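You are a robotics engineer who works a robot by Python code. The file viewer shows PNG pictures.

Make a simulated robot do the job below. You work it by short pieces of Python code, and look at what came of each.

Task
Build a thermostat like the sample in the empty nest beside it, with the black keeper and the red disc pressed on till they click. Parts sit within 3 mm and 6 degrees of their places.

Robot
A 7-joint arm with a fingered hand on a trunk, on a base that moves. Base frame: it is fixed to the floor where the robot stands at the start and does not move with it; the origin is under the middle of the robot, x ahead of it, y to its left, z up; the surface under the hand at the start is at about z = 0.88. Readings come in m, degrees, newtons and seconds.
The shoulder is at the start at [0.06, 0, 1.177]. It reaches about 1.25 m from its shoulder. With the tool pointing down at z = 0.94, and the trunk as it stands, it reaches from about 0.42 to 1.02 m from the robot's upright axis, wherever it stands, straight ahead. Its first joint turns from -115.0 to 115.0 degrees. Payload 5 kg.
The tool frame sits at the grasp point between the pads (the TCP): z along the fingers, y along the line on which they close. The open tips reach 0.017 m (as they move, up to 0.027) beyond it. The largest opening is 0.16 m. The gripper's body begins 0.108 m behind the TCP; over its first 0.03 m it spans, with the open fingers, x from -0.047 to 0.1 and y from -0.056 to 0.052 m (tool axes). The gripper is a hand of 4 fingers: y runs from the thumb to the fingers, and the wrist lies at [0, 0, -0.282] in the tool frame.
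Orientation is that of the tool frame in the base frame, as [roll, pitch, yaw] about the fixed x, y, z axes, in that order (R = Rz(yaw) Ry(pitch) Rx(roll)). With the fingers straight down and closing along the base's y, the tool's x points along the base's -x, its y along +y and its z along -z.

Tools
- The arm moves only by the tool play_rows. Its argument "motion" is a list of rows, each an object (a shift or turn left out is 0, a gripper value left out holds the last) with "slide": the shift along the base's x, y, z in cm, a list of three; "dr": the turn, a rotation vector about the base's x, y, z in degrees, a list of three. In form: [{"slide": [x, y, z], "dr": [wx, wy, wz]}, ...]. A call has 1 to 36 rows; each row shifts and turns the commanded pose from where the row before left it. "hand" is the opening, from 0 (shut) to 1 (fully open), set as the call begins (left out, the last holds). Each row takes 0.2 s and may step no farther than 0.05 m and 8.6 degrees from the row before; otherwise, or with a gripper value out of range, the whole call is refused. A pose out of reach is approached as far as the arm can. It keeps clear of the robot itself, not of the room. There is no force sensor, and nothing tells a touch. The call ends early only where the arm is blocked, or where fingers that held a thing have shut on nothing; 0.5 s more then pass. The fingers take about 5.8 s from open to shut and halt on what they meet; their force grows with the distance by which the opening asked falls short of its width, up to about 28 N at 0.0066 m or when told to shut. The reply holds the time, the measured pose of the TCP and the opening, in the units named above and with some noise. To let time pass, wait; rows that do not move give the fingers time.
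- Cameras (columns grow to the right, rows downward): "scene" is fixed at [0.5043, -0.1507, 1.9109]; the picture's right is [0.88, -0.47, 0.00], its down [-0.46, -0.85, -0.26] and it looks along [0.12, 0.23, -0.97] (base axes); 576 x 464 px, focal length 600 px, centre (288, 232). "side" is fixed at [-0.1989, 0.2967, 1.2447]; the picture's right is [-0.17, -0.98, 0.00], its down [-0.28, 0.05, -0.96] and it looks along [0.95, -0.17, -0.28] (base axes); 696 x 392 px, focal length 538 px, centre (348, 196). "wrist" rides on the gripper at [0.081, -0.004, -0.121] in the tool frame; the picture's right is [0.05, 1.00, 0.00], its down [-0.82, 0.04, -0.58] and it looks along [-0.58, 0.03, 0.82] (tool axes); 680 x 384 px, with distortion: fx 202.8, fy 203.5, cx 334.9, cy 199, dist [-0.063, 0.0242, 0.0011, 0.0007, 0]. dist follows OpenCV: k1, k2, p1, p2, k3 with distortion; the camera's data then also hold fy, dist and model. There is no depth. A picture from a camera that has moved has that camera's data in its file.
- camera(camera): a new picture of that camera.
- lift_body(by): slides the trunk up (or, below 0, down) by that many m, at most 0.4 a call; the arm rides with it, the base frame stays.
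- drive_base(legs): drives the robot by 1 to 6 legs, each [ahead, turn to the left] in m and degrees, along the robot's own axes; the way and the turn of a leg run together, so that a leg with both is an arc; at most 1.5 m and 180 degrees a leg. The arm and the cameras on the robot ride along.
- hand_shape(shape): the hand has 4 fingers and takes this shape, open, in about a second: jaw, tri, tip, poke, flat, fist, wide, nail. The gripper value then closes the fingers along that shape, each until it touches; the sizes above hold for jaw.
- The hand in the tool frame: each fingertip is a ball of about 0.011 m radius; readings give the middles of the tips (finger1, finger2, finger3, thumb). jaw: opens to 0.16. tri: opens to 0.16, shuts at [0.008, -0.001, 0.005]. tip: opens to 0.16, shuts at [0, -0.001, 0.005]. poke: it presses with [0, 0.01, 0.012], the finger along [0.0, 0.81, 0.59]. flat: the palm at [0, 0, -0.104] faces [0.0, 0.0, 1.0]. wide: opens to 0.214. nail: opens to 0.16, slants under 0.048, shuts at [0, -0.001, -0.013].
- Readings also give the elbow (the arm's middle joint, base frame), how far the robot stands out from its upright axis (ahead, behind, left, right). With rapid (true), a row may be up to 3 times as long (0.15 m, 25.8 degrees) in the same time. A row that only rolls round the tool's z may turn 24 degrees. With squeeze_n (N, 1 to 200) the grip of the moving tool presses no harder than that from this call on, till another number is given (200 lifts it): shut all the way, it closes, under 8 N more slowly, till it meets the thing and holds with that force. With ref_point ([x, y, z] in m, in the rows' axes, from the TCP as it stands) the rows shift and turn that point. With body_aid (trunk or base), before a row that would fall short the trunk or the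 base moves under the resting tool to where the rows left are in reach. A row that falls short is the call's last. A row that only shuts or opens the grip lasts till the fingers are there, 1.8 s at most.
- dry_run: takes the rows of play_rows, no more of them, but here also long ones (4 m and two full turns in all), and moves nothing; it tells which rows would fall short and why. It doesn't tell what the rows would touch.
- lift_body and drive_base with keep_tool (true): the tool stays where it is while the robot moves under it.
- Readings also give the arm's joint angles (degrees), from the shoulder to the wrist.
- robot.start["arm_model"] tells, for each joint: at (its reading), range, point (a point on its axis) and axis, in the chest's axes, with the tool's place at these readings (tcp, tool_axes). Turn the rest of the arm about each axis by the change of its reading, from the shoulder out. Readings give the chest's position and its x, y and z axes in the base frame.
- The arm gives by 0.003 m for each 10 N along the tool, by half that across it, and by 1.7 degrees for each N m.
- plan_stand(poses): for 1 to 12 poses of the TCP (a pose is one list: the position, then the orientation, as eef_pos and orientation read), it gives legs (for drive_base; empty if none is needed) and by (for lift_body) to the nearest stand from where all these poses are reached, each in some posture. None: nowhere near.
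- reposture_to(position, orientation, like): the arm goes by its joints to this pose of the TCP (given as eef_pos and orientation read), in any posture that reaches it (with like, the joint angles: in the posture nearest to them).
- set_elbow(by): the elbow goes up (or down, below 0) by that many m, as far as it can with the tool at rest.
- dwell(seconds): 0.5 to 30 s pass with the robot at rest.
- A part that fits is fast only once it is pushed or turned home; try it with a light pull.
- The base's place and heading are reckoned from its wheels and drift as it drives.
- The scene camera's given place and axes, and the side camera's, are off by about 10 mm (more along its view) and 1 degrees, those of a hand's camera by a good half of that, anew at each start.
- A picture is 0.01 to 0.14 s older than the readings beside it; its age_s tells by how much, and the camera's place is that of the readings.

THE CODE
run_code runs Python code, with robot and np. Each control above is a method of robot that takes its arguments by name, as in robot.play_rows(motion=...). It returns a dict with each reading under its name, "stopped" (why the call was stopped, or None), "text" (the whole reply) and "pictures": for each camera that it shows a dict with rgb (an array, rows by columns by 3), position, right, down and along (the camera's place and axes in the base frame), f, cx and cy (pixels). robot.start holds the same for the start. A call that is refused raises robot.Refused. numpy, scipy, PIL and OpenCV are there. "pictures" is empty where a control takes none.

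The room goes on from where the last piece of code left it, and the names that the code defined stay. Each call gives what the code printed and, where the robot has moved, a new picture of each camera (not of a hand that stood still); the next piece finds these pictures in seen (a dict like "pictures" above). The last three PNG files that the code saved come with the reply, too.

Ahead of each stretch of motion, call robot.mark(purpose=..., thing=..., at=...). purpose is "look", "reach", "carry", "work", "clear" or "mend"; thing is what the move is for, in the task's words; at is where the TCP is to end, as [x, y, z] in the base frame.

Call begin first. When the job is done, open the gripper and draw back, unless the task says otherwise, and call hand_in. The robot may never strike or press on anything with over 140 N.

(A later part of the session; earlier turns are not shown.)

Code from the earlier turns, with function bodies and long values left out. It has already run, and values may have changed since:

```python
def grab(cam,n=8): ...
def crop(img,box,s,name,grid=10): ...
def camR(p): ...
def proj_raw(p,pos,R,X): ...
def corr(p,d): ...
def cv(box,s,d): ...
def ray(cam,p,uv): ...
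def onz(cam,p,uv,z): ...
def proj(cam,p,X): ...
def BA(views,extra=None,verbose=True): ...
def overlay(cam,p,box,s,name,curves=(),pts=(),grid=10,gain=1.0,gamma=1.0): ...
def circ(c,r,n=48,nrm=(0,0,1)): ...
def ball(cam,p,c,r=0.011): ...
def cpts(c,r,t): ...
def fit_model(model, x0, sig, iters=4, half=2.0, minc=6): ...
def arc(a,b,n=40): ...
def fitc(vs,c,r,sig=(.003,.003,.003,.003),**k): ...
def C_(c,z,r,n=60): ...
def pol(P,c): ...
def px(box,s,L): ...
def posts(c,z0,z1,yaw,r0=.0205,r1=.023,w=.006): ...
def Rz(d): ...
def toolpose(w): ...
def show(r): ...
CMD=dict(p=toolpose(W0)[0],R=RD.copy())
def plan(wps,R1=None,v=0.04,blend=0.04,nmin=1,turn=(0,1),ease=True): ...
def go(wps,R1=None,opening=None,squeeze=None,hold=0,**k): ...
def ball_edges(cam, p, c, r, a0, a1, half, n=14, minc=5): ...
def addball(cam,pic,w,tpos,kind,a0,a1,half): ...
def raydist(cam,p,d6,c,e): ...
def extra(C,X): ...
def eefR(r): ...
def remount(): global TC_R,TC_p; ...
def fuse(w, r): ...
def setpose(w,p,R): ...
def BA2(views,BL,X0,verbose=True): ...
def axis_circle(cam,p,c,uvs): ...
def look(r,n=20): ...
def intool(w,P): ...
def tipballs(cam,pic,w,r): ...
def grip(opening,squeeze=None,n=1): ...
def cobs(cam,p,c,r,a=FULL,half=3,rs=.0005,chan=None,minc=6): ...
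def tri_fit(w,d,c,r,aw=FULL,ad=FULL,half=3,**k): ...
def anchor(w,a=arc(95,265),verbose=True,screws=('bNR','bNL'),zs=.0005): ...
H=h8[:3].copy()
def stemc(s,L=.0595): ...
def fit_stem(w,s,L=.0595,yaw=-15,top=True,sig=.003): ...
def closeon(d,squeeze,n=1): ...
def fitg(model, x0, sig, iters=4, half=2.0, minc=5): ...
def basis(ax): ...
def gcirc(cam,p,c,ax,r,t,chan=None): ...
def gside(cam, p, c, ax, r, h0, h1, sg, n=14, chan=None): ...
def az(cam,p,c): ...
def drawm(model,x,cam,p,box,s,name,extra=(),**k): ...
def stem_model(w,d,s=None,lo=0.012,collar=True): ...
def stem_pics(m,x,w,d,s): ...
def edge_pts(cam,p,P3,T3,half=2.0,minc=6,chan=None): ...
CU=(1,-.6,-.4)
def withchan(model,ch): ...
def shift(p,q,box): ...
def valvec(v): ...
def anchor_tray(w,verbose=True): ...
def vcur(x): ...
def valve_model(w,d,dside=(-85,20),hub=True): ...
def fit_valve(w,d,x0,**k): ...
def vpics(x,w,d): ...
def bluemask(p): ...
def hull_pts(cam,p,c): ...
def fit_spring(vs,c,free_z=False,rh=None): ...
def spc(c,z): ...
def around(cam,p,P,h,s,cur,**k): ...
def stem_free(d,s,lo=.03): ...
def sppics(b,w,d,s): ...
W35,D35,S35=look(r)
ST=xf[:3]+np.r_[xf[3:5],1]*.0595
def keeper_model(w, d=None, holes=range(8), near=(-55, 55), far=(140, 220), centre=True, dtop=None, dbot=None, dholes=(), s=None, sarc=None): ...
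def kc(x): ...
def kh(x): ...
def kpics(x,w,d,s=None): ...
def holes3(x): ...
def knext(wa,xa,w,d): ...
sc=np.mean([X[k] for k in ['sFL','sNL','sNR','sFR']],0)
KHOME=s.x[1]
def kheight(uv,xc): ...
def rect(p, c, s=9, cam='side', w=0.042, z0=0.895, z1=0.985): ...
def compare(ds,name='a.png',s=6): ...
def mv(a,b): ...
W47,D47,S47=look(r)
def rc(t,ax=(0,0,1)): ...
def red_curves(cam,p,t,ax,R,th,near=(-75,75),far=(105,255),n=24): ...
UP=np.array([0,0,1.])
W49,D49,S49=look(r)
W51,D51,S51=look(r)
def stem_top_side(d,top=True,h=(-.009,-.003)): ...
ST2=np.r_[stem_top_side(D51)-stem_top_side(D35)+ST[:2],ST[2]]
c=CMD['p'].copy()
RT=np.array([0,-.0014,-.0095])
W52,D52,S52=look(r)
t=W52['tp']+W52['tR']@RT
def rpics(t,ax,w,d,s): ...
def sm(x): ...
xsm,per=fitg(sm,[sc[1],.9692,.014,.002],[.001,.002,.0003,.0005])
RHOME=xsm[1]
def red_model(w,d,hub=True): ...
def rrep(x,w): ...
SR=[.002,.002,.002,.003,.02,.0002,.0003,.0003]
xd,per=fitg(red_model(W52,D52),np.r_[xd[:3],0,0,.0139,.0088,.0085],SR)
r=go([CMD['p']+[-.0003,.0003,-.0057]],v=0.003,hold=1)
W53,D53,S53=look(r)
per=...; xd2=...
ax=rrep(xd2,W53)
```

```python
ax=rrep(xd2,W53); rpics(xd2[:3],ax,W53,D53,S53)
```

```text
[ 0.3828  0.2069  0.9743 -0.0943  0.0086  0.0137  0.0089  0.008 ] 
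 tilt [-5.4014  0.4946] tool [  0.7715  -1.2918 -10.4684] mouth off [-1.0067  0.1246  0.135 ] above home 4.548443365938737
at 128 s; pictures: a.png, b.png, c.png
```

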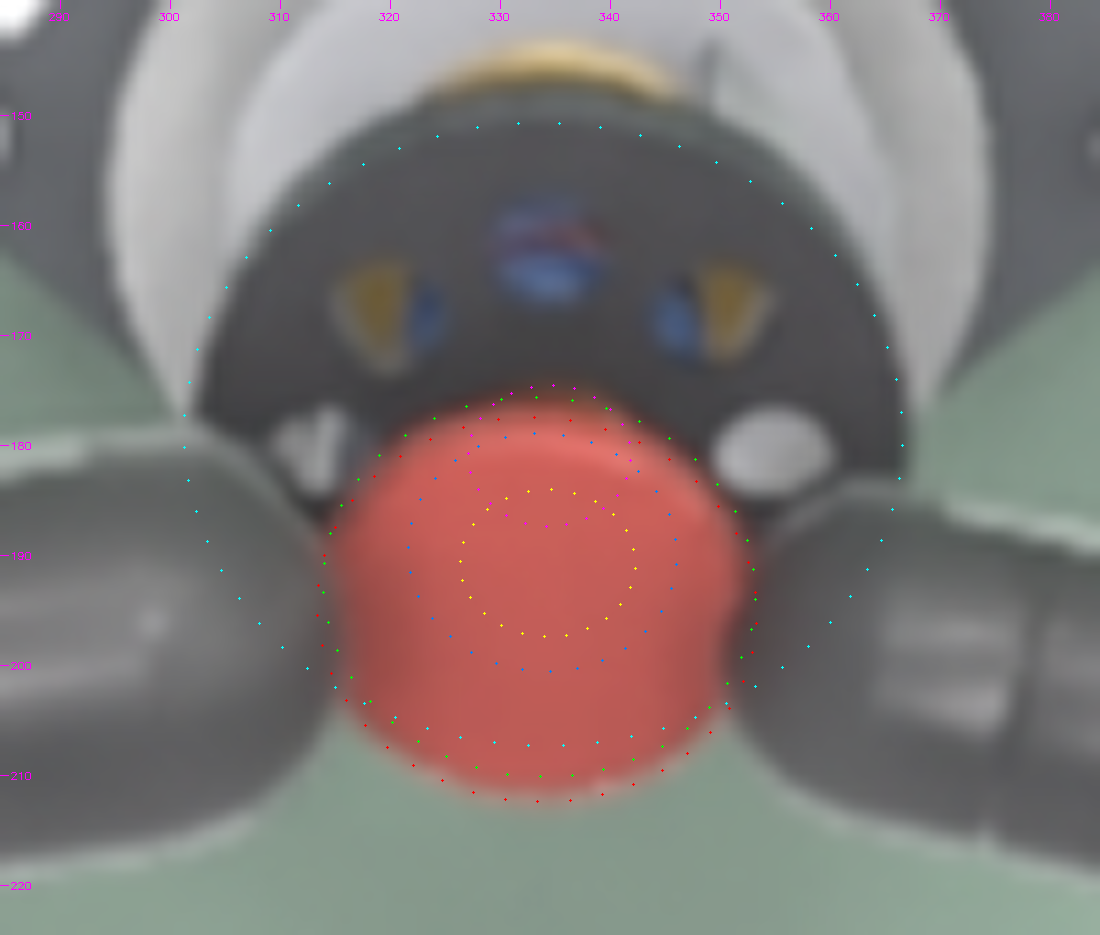

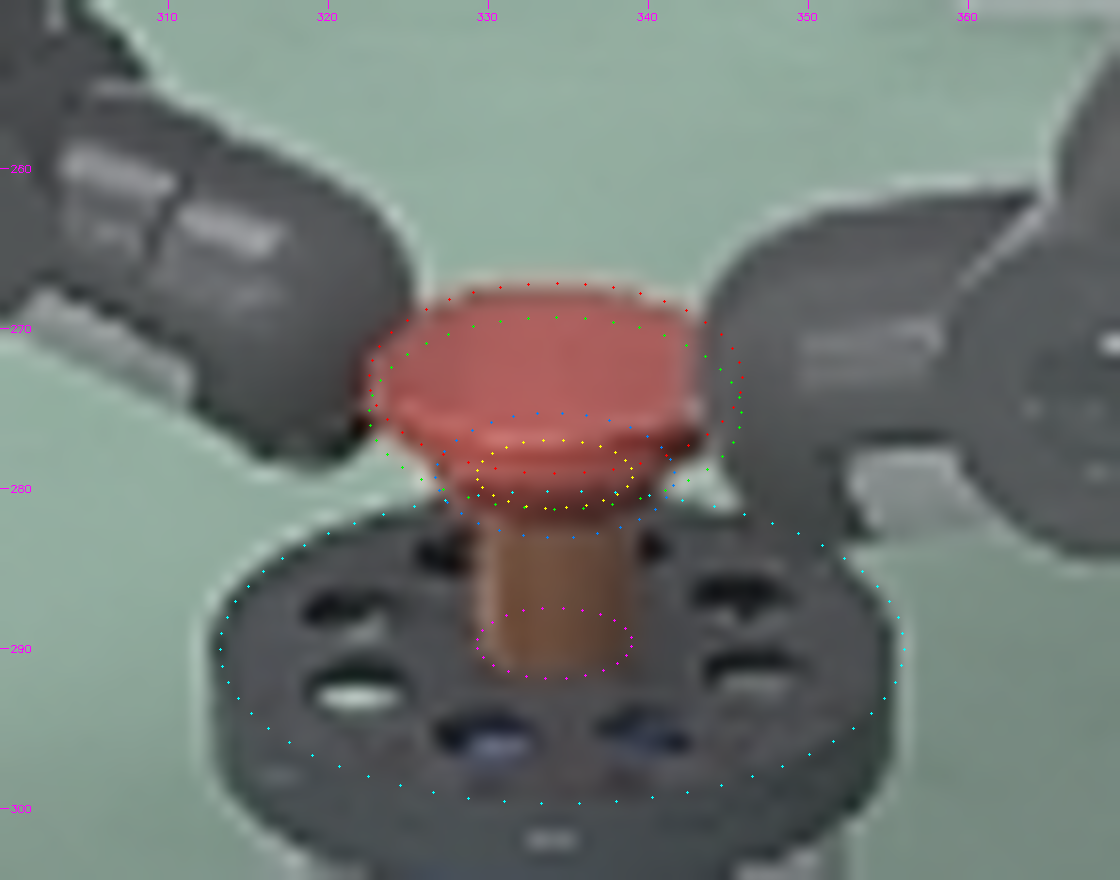

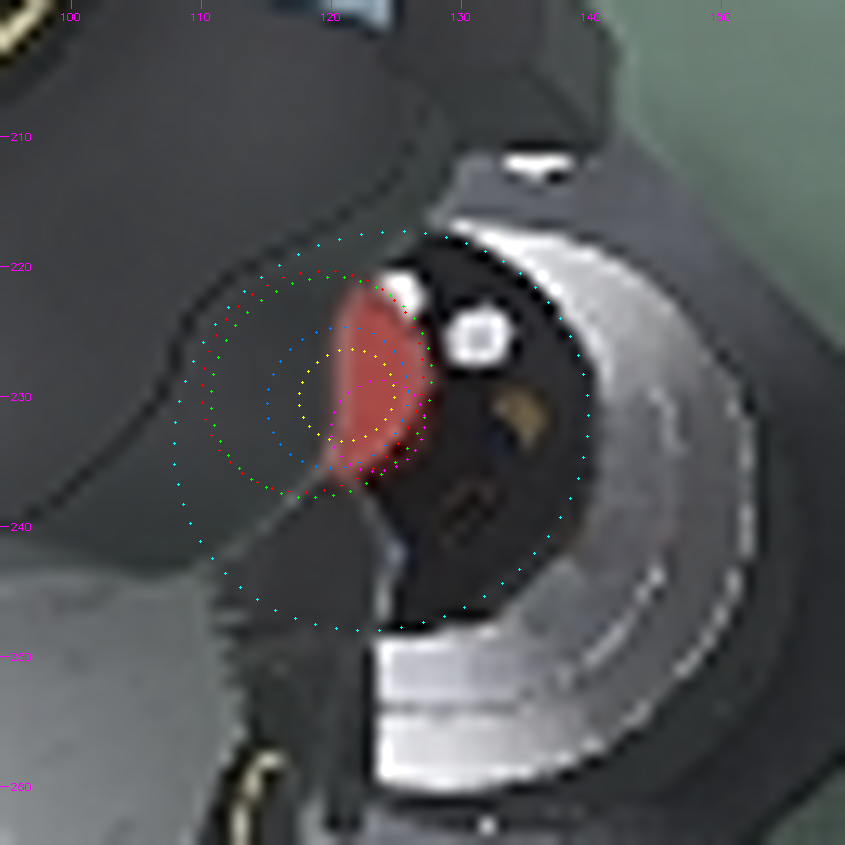

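```python
tgt=CMD['p']+np.array([.0008,0,0.0001])
robot.mark(purpose='carry',thing='red disc',at=[float(tgt[0]),float(tgt[1]),float(tgt[2]-.0046)])
r=go([tgt],v=.001)
W54,D54,S54=look(r)
anchor(W54,arc(90,210),screws=('bNR','bNL','bFL'))
xd3,per=fitg(red_model(W54,D54,False),np.r_[W54['tp']+W54['tR']@intool(W53,xd2),xd2[3:]],[.002,.002,.002,.001,.005,1e-5,1e-5,1e-5]); ax=rrep(xd3,W54); rpics(xd3[:3],ax,W54,D54,S54)
```

```text
1 rows
t 128.1 stopped None eef [0.3855, 0.2076, 0.9644] [179.9, 0.0, 149.9] open 0.0224
   tool(cam) [0.3863 0.2079 0.9646] [ -0.07   0.07 -30.08] cmd [0.387  0.207  0.9659] [  0.   0. -30.]
   tips [[0.03, 0.1008, 0.002], [0.0002, 0.0203, -0.0121], [-0.0299, 0.1049, 0.0003], [0.0009, -0.0264, -0.0139]] joints [3.1, 5.0, 36.8, 139.5, -4.8, 36.7, -22.4] chest [0.0002, 0.0003, 1.0966]
fused [0.3859 0.2077 0.9645] [  0.01   0.02 -30.09] fused-cmd [-1.1012  0.753  -1.3844]
anchor [ 0.5779 -0.1094  0.6675] (0.22, 107) true-cmd [-1.6791  0.8625 -2.0519]
[ 0.384   0.2071  0.9743 -0.0944  0.0116  0.0137  0.0089  0.008 ] 
 tilt [-5.4067  0.6629] tool [  0.7651  -1.335  -10.4576] mouth off [0.2191 0.2989 0.1581] above home 4.571221865288244
at 128 s; pictures: scene, wrist, side, a.png, b.png, c.png
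```

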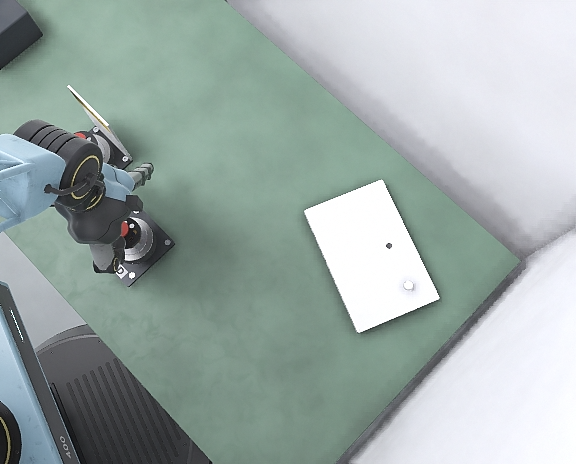

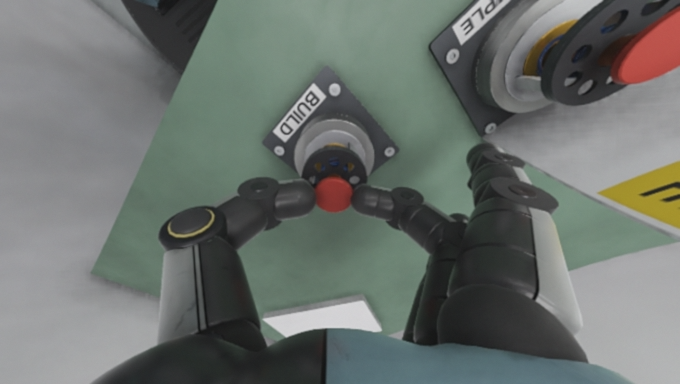

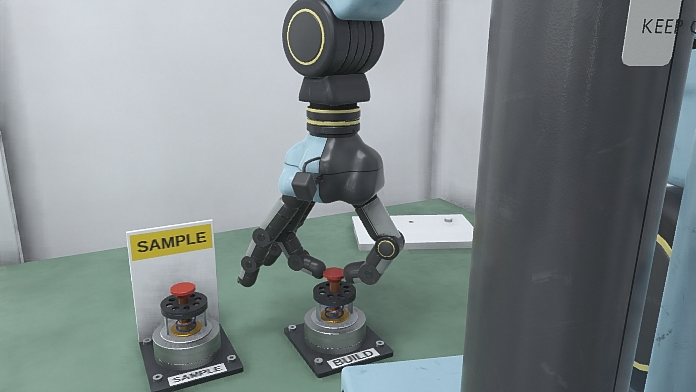

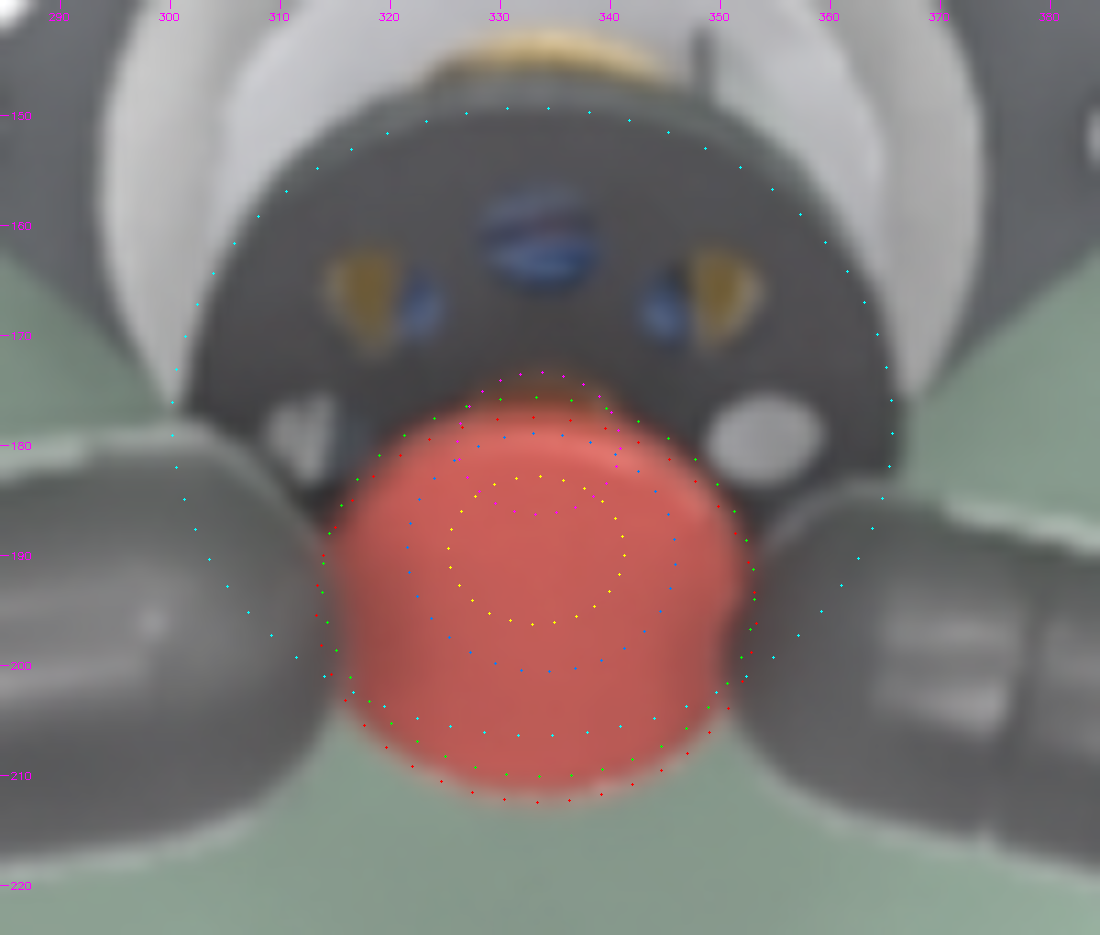

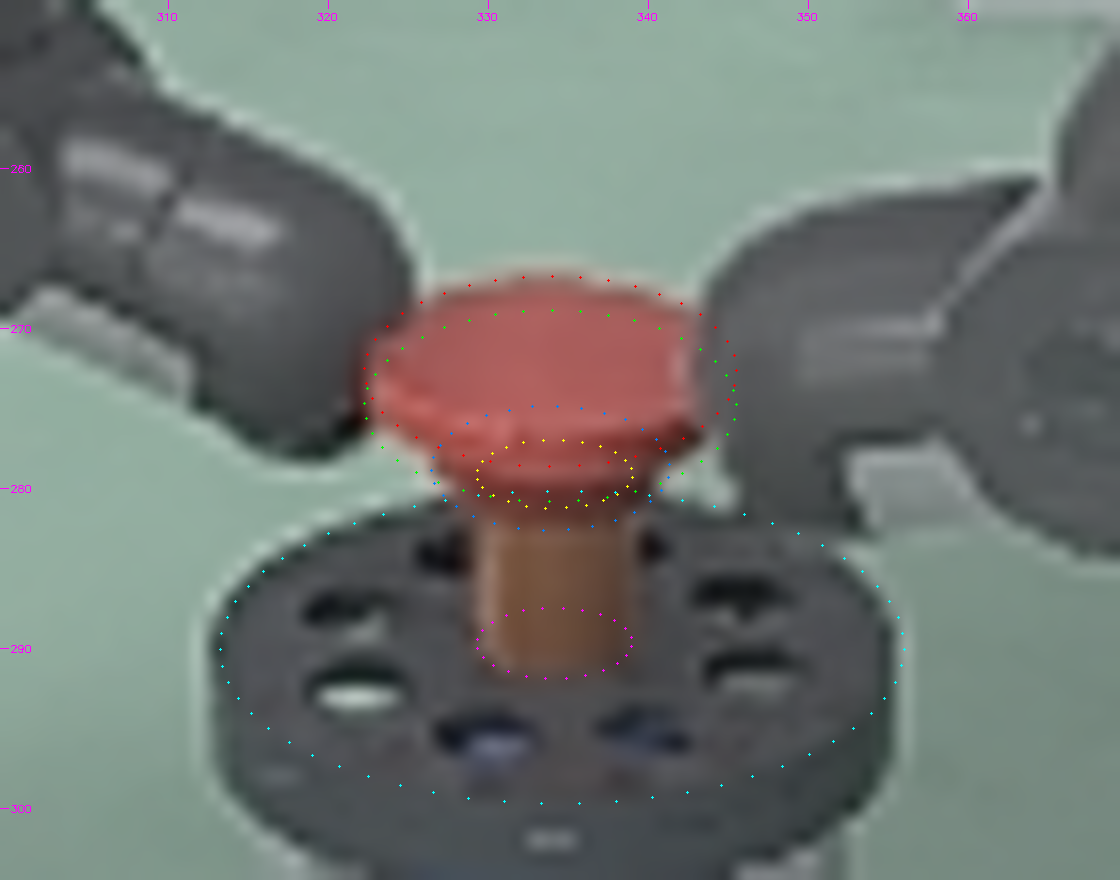

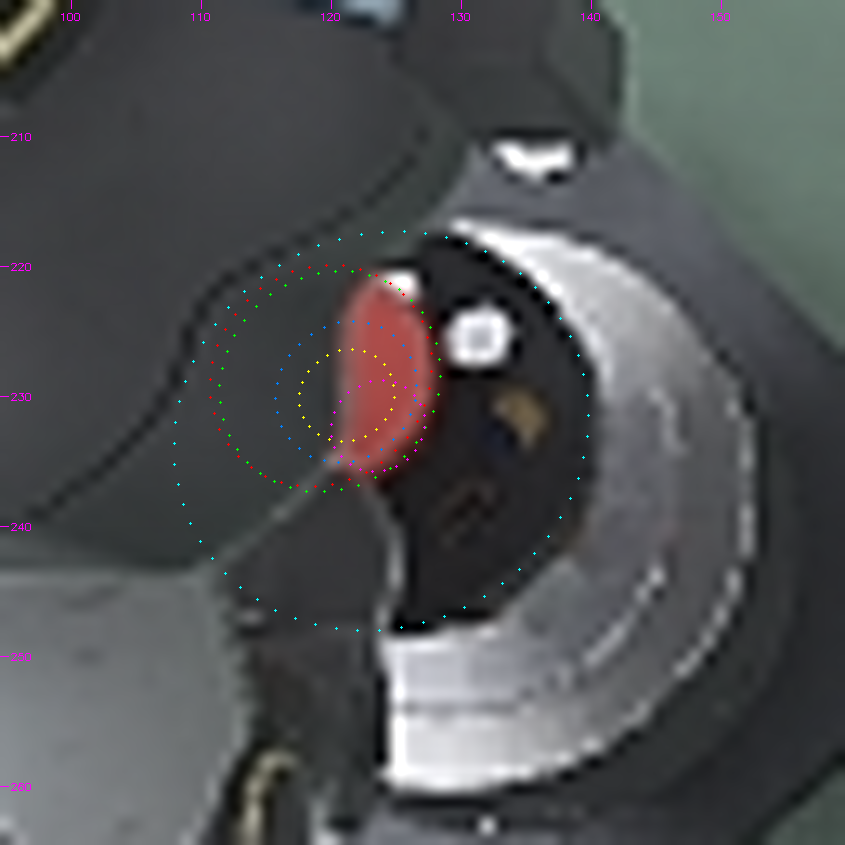

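```python
tgt=CMD['p']+np.array([0,-0.0001,-0.0040])
robot.mark(purpose='work',thing='red disc',at=[float(tgt[0]),float(tgt[1]),float(tgt[2]-.001)])
r=go([tgt],v=.0012)
W55,D55,S55=look(r)
anchor(W55,arc(90,210),screws=('bNR','bNL','bFL'))
xd4,per=fitg(red_model(W55,D55,False),np.r_[W55['tp']+W55['tR']@intool(W54,xd3),xd3[3:]],[.002,.002,.002,.02,.02,1e-5,1e-5,1e-5]); ax=rrep(xd4,W55); rpics(xd4[:3],ax,W55,D55,S55)
```

```text
7 rows
t 129.7 stopped None eef [0.386, 0.2076, 0.9612] [179.9, 0.0, 149.9] open 0.0224
   tool(cam) [0.3856 0.208  0.9597] [  0.02   0.15 -30.13] cmd [0.387  0.2069 0.9619] [  0.   0. -30.]
   tips [[0.03, 0.1008, 0.002], [0.0002, 0.0203, -0.0121], [-0.0299, 0.1049, 0.0003], [0.0009, -0.0264, -0.0139]] joints [2.9, 5.4, 36.7, 139.7, -5.3, 36.1, -21.9] chest [-0.0, 0.0002, 1.0967]
fused [0.3858 0.2078 0.9604] [  0.06   0.06 -30.12] fused-cmd [-1.2323  0.9324 -1.4569]
anchor [0.5912 0.1081 0.0115] (0.28, 111) true-cmd [-1.8236  0.8243 -1.4684]
[ 0.384   0.2068  0.9706 -0.1332  0.0242  0.0137  0.0089  0.008 ] 
 tilt [-7.634   1.3855] tool [  0.5806  -1.3833 -10.1603] mouth off [ 0.5502 -0.0919 -3.5159] above home 0.8571120167851776
at 130 s; pictures: scene, wrist, side, a.png, b.png, c.png
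```

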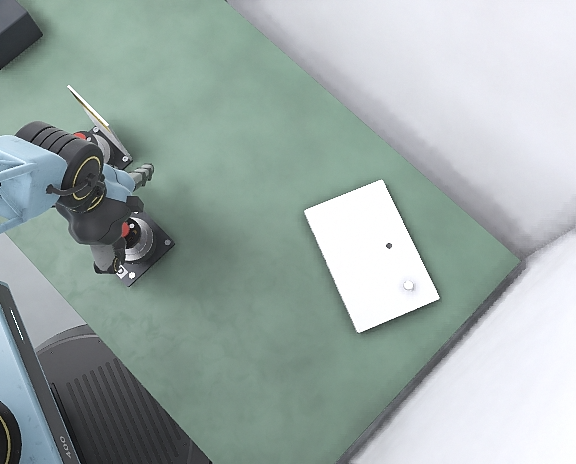

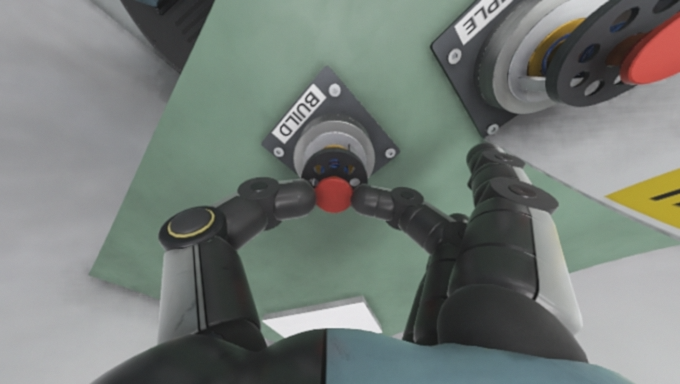

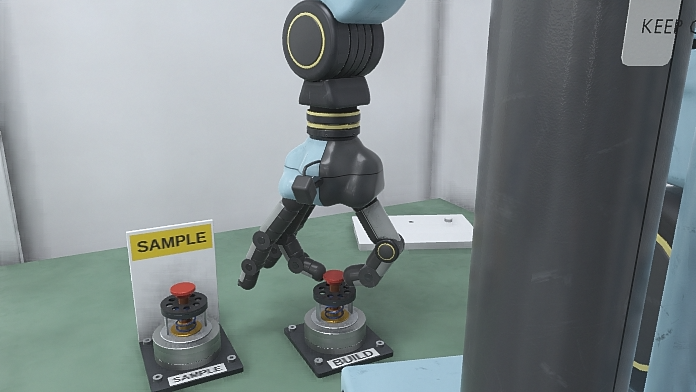

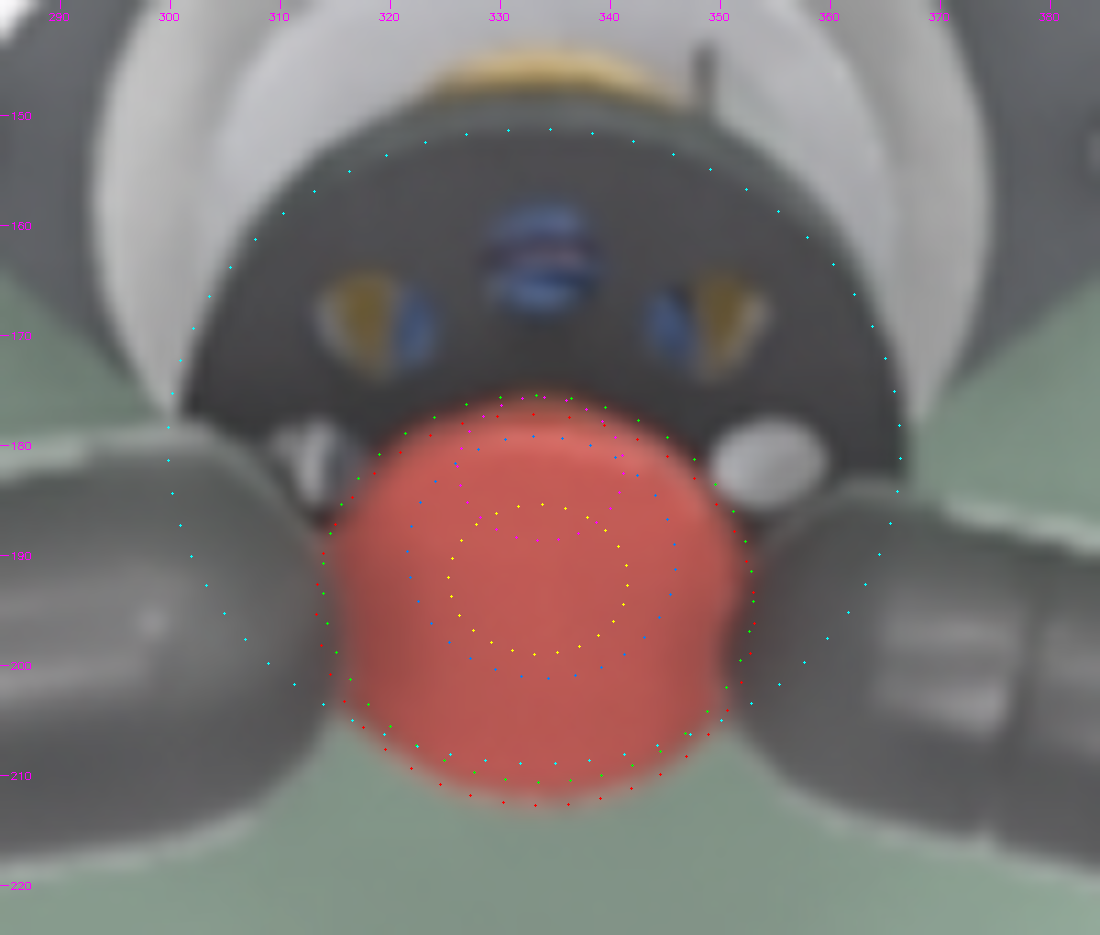

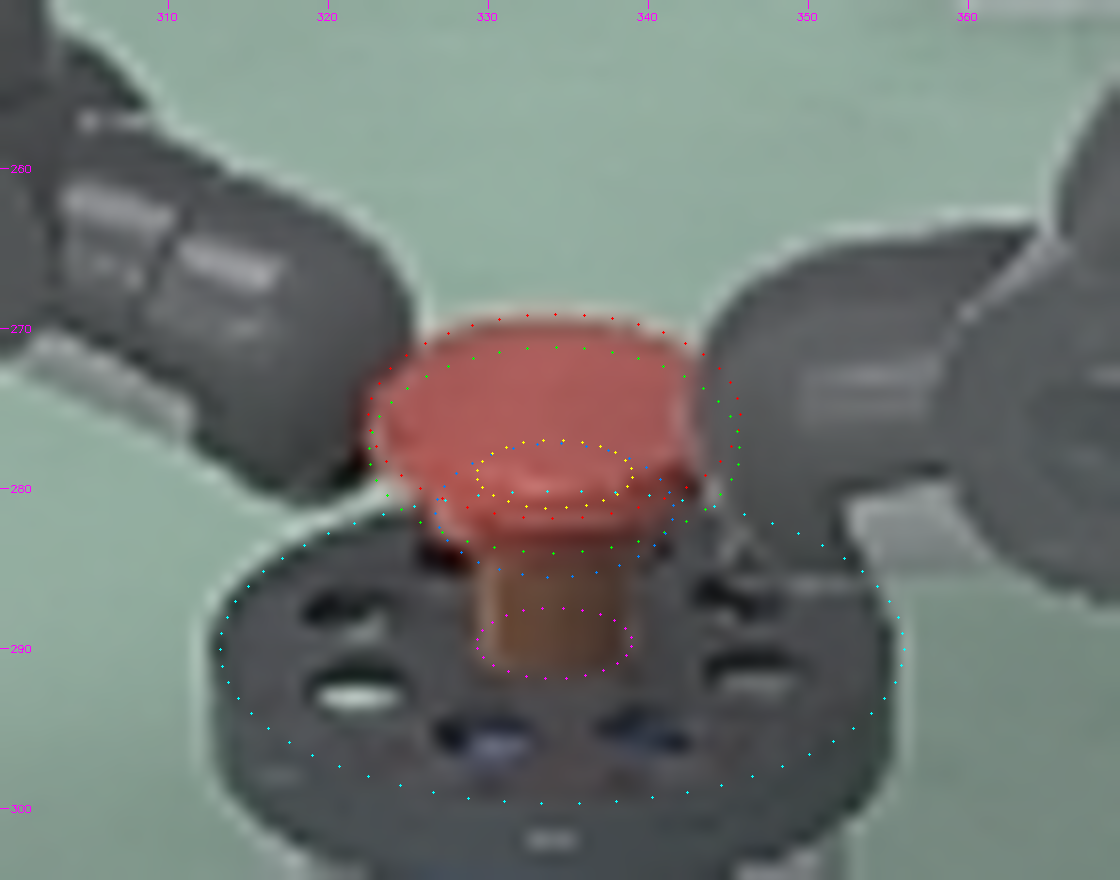

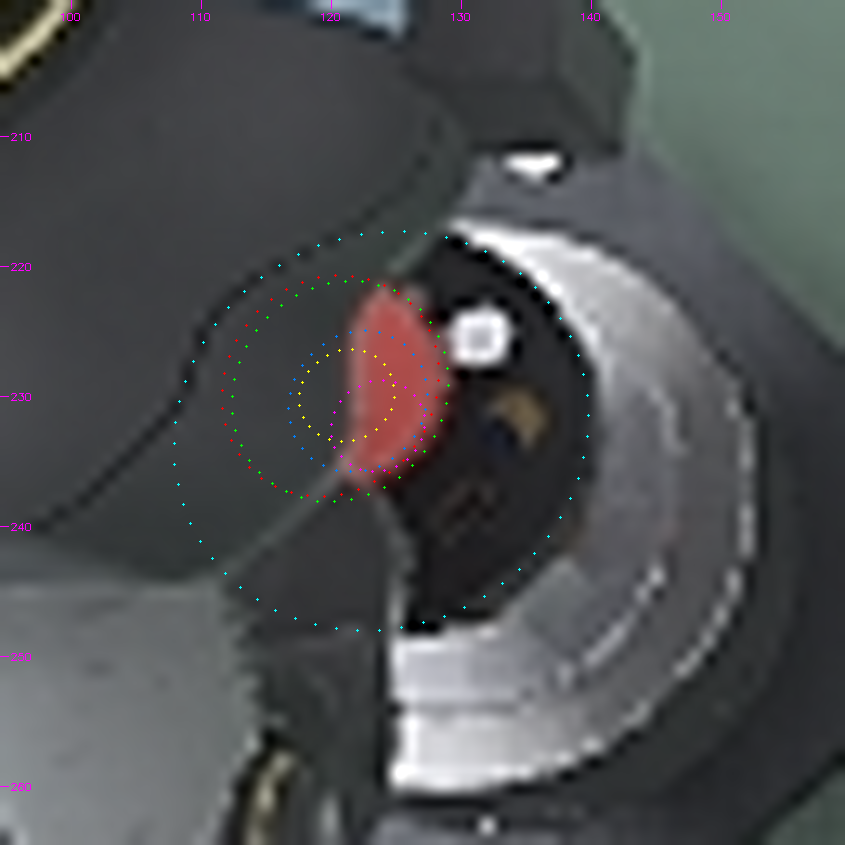

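```python
compare([D54,D55],'c.png')
print(shift(D54,D55,(324,266,343,284)))
```

```text
[0.14 2.4 ]
at 130 s; pictures: c.png
```

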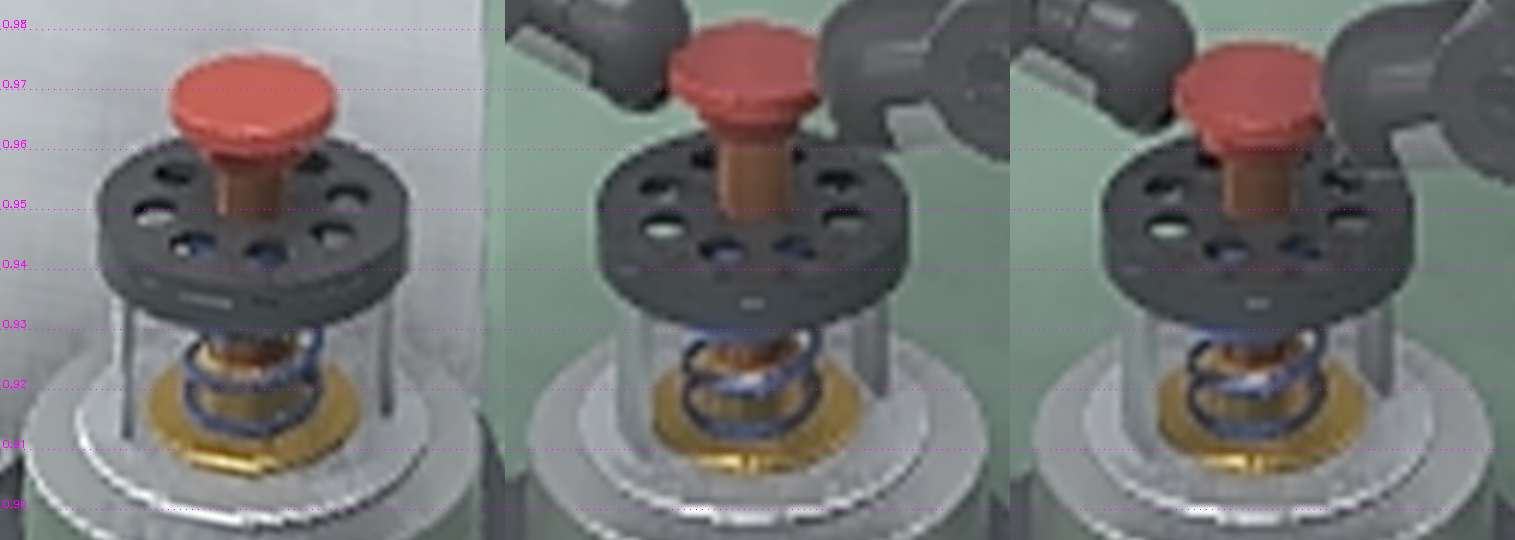

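```python
tgt=CMD['p']+np.array([0,0,-0.0045])
robot.mark(purpose='work',thing='red disc',at=[float(a) for a in tgt])
rows=[dict(slide=[0,0,0])]*2+plan([tgt],v=.0012)
r=robot.play_rows(motion=rows,hand=0.0,squeeze_n=18); CMD['p']=tgt; show(r)
W56,D56,S56=look(r)
anchor(W56,arc(90,210),screws=('bNR','bNL','bFL'))
xd5,per=fitg(red_model(W56,D56,False),np.r_[W56['tp']+W56['tR']@intool(W55,xd4),xd3[3:]],[.002,.002,.002,.02,.02,1e-5,1e-5,1e-5]); ax=rrep(xd5,W56); rpics(xd5[:3],ax,W56,D56,S56)
print('disc',shift(D55,D56,(326,268,341,284)),'fingers',shift(D55,D56,(300,258,318,276)),shift(D55,D56,(350,262,372,284)),'palm',shift(D55,D56,(290,140,380,200)))
compare([D55,D56],'c.png')
```

```text
t 131.7 stopped None eef [0.3862, 0.2081, 0.9601] [-180.0, 0.0, 149.8] open 0.0215
   tool(cam) [0.3859 0.2084 0.9588] [  0.01   0.08 -30.17] cmd [0.387  0.2069 0.9574] [  0.   0. -30.]
   tips [[0.0296, 0.1121, -0.0067], [-0.0004, 0.0181, -0.0129], [-0.0296, 0.1125, -0.0058], [0.0004, -0.0248, -0.015]] joints [2.8, 5.7, 36.6, 139.7, -5.7, 36.0, -21.5] chest [-0.0003, 0.0, 1.0967]
fused [0.386  0.2083 0.9594] [  0.     0.04 -30.18] fused-cmd [-0.9724  1.3799  2.0447]
anchor [0.3198 0.6452 0.3451] (0.21, 107) true-cmd [-1.2922  0.7346  1.6997]
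[ 0.384   0.2052  0.969  -0.2272 -0.2099  0.0137  0.0089  0.008 ] 
 tilt [-13.0155 -12.0238] tool [ 0.2658 -2.9038 -9.925 ] mouth off [ 1.3343  0.3326 -4.7692] above home -0.7093980144399215
disc [1.   0.44] fingers [1.45 0.42] [-0.84 -0.15] palm [-0.11  1.07]
at 132 s; pictures: scene, wrist, side, a.png, b.png, c.png
```

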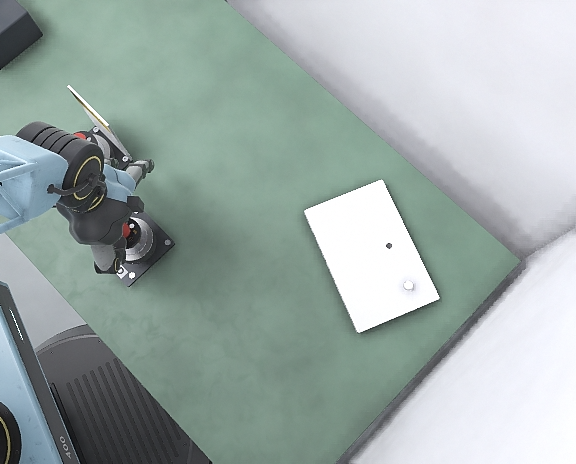

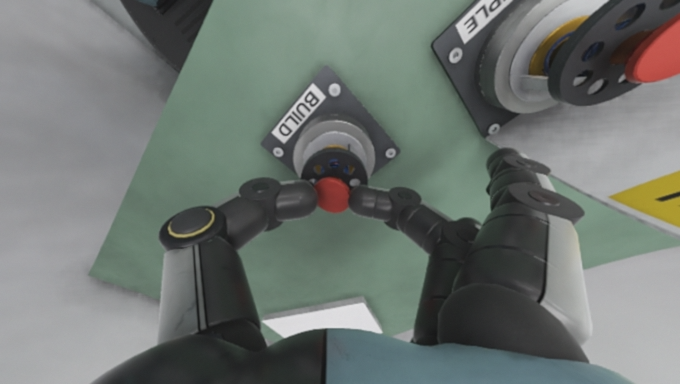

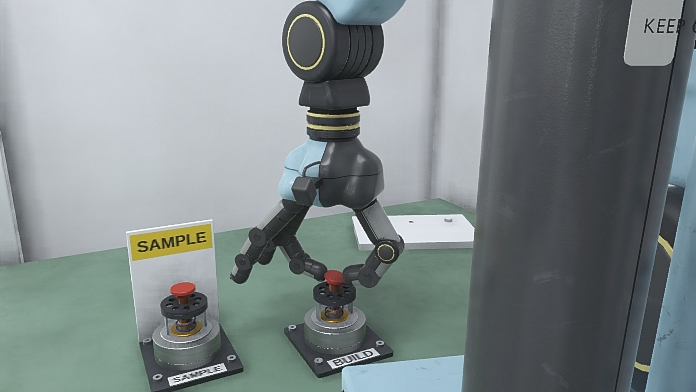

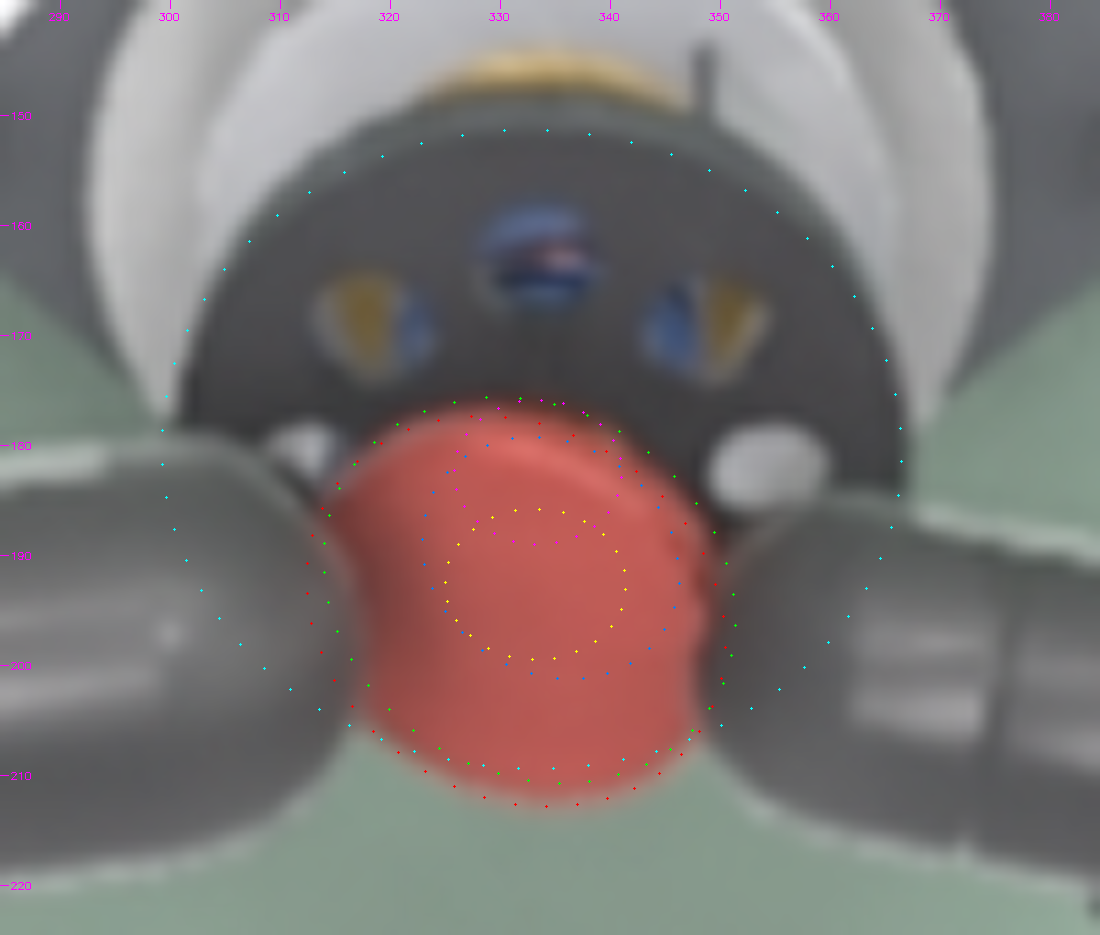

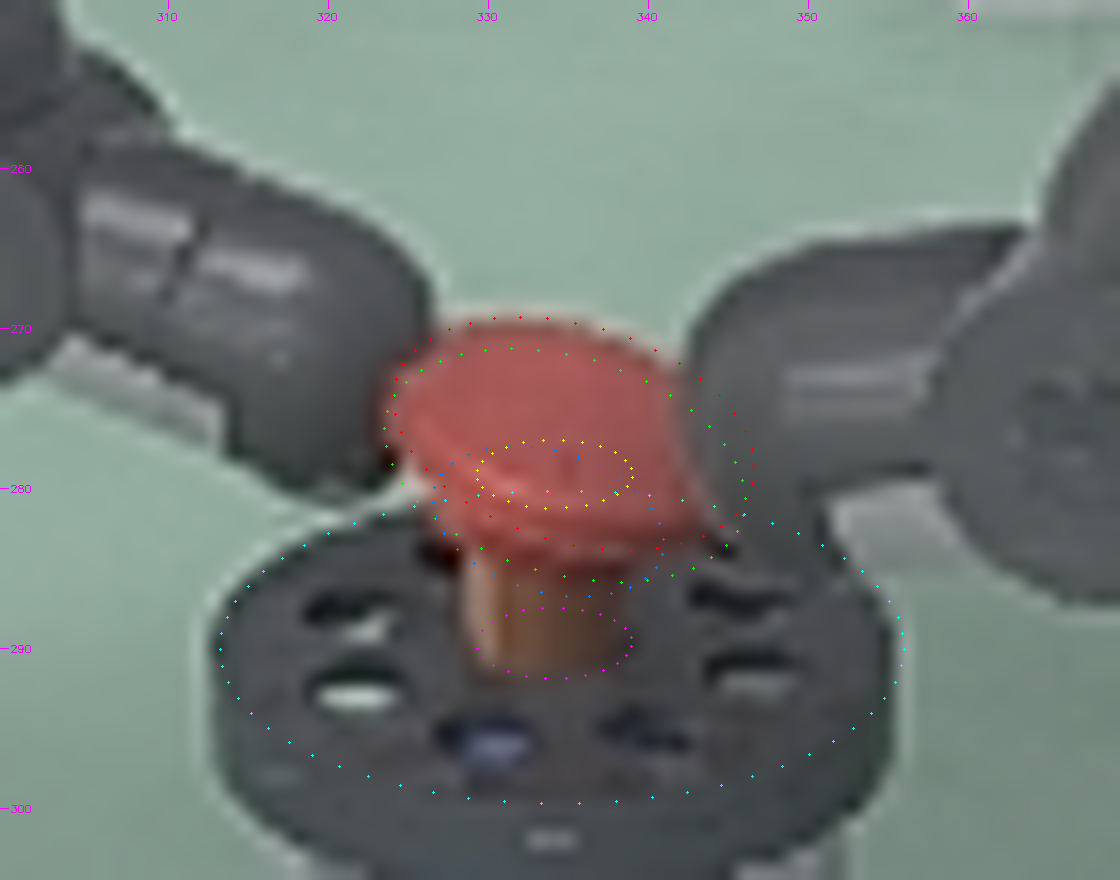

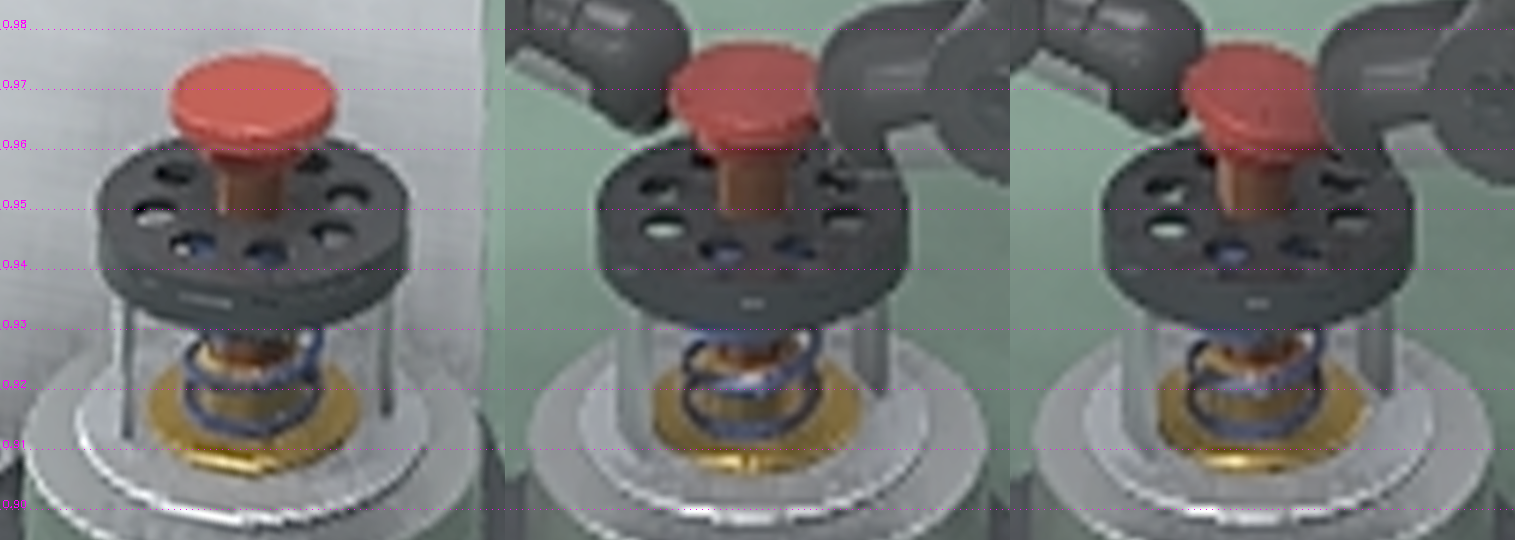

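```python
tgt=CMD['p']+np.array([0,0,0.0038])
robot.mark(purpose='mend',thing='red disc',at=[float(a) for a in tgt])
rows=plan([tgt],v=.002)
r=robot.play_rows(motion=rows,hand=0.0,squeeze_n=3); CMD['p']=tgt; show(r)
W57,D57,S57=look(r)
anchor(W57,arc(90,210),screws=('bNR','bNL','bFL'))
xd6,per=fitg(red_model(W57,D57,False),np.r_[xd4[:3],xd3[3:]],[.002,.002,.002,.05,.05,1e-5,1e-5,1e-5]); ax=rrep(xd6,W57); rpics(xd6[:3],ax,W57,D57,S57)
compare([D56,D57],'c.png')
```

```text
t 132.8 stopped None eef [0.3873, 0.2078, 0.9614] [-180.0, 0.0, 149.9] open 0.0203
   tool(cam) [0.3853 0.2072 0.9608] [  0.     0.22 -30.17] cmd [0.387  0.2069 0.9612] [  0.   0. -30.]
   tips [[0.0299, 0.1081, -0.0017], [0.0011, 0.0191, -0.0125], [-0.0295, 0.1047, 0.0001], [-0.0002, -0.0239, -0.0144]] joints [2.9, 5.5, 36.6, 139.6, -5.4, 36.2, -21.9] chest [-0.0001, 0.0002, 1.0966]
fused [0.3863 0.2075 0.9611] [  0.     0.11 -30.14] fused-cmd [-0.7161  0.6128 -0.1004]
anchor [ 0.3316 -0.334   0.456 ] (0.22, 107) true-cmd [-1.0477  0.9468 -0.5564]
[ 0.3842  0.2054  0.9692 -0.2042 -0.1806  0.0137  0.0089  0.008 ] 
 tilt [-11.6994 -10.3505] tool [ 0.3038 -2.9699 -8.5535] mouth off [ 1.3477  0.2725 -4.6783] above home -0.5355440394487765
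at 133 s; pictures: scene, wrist, side, a.png, b.png, c.png
```

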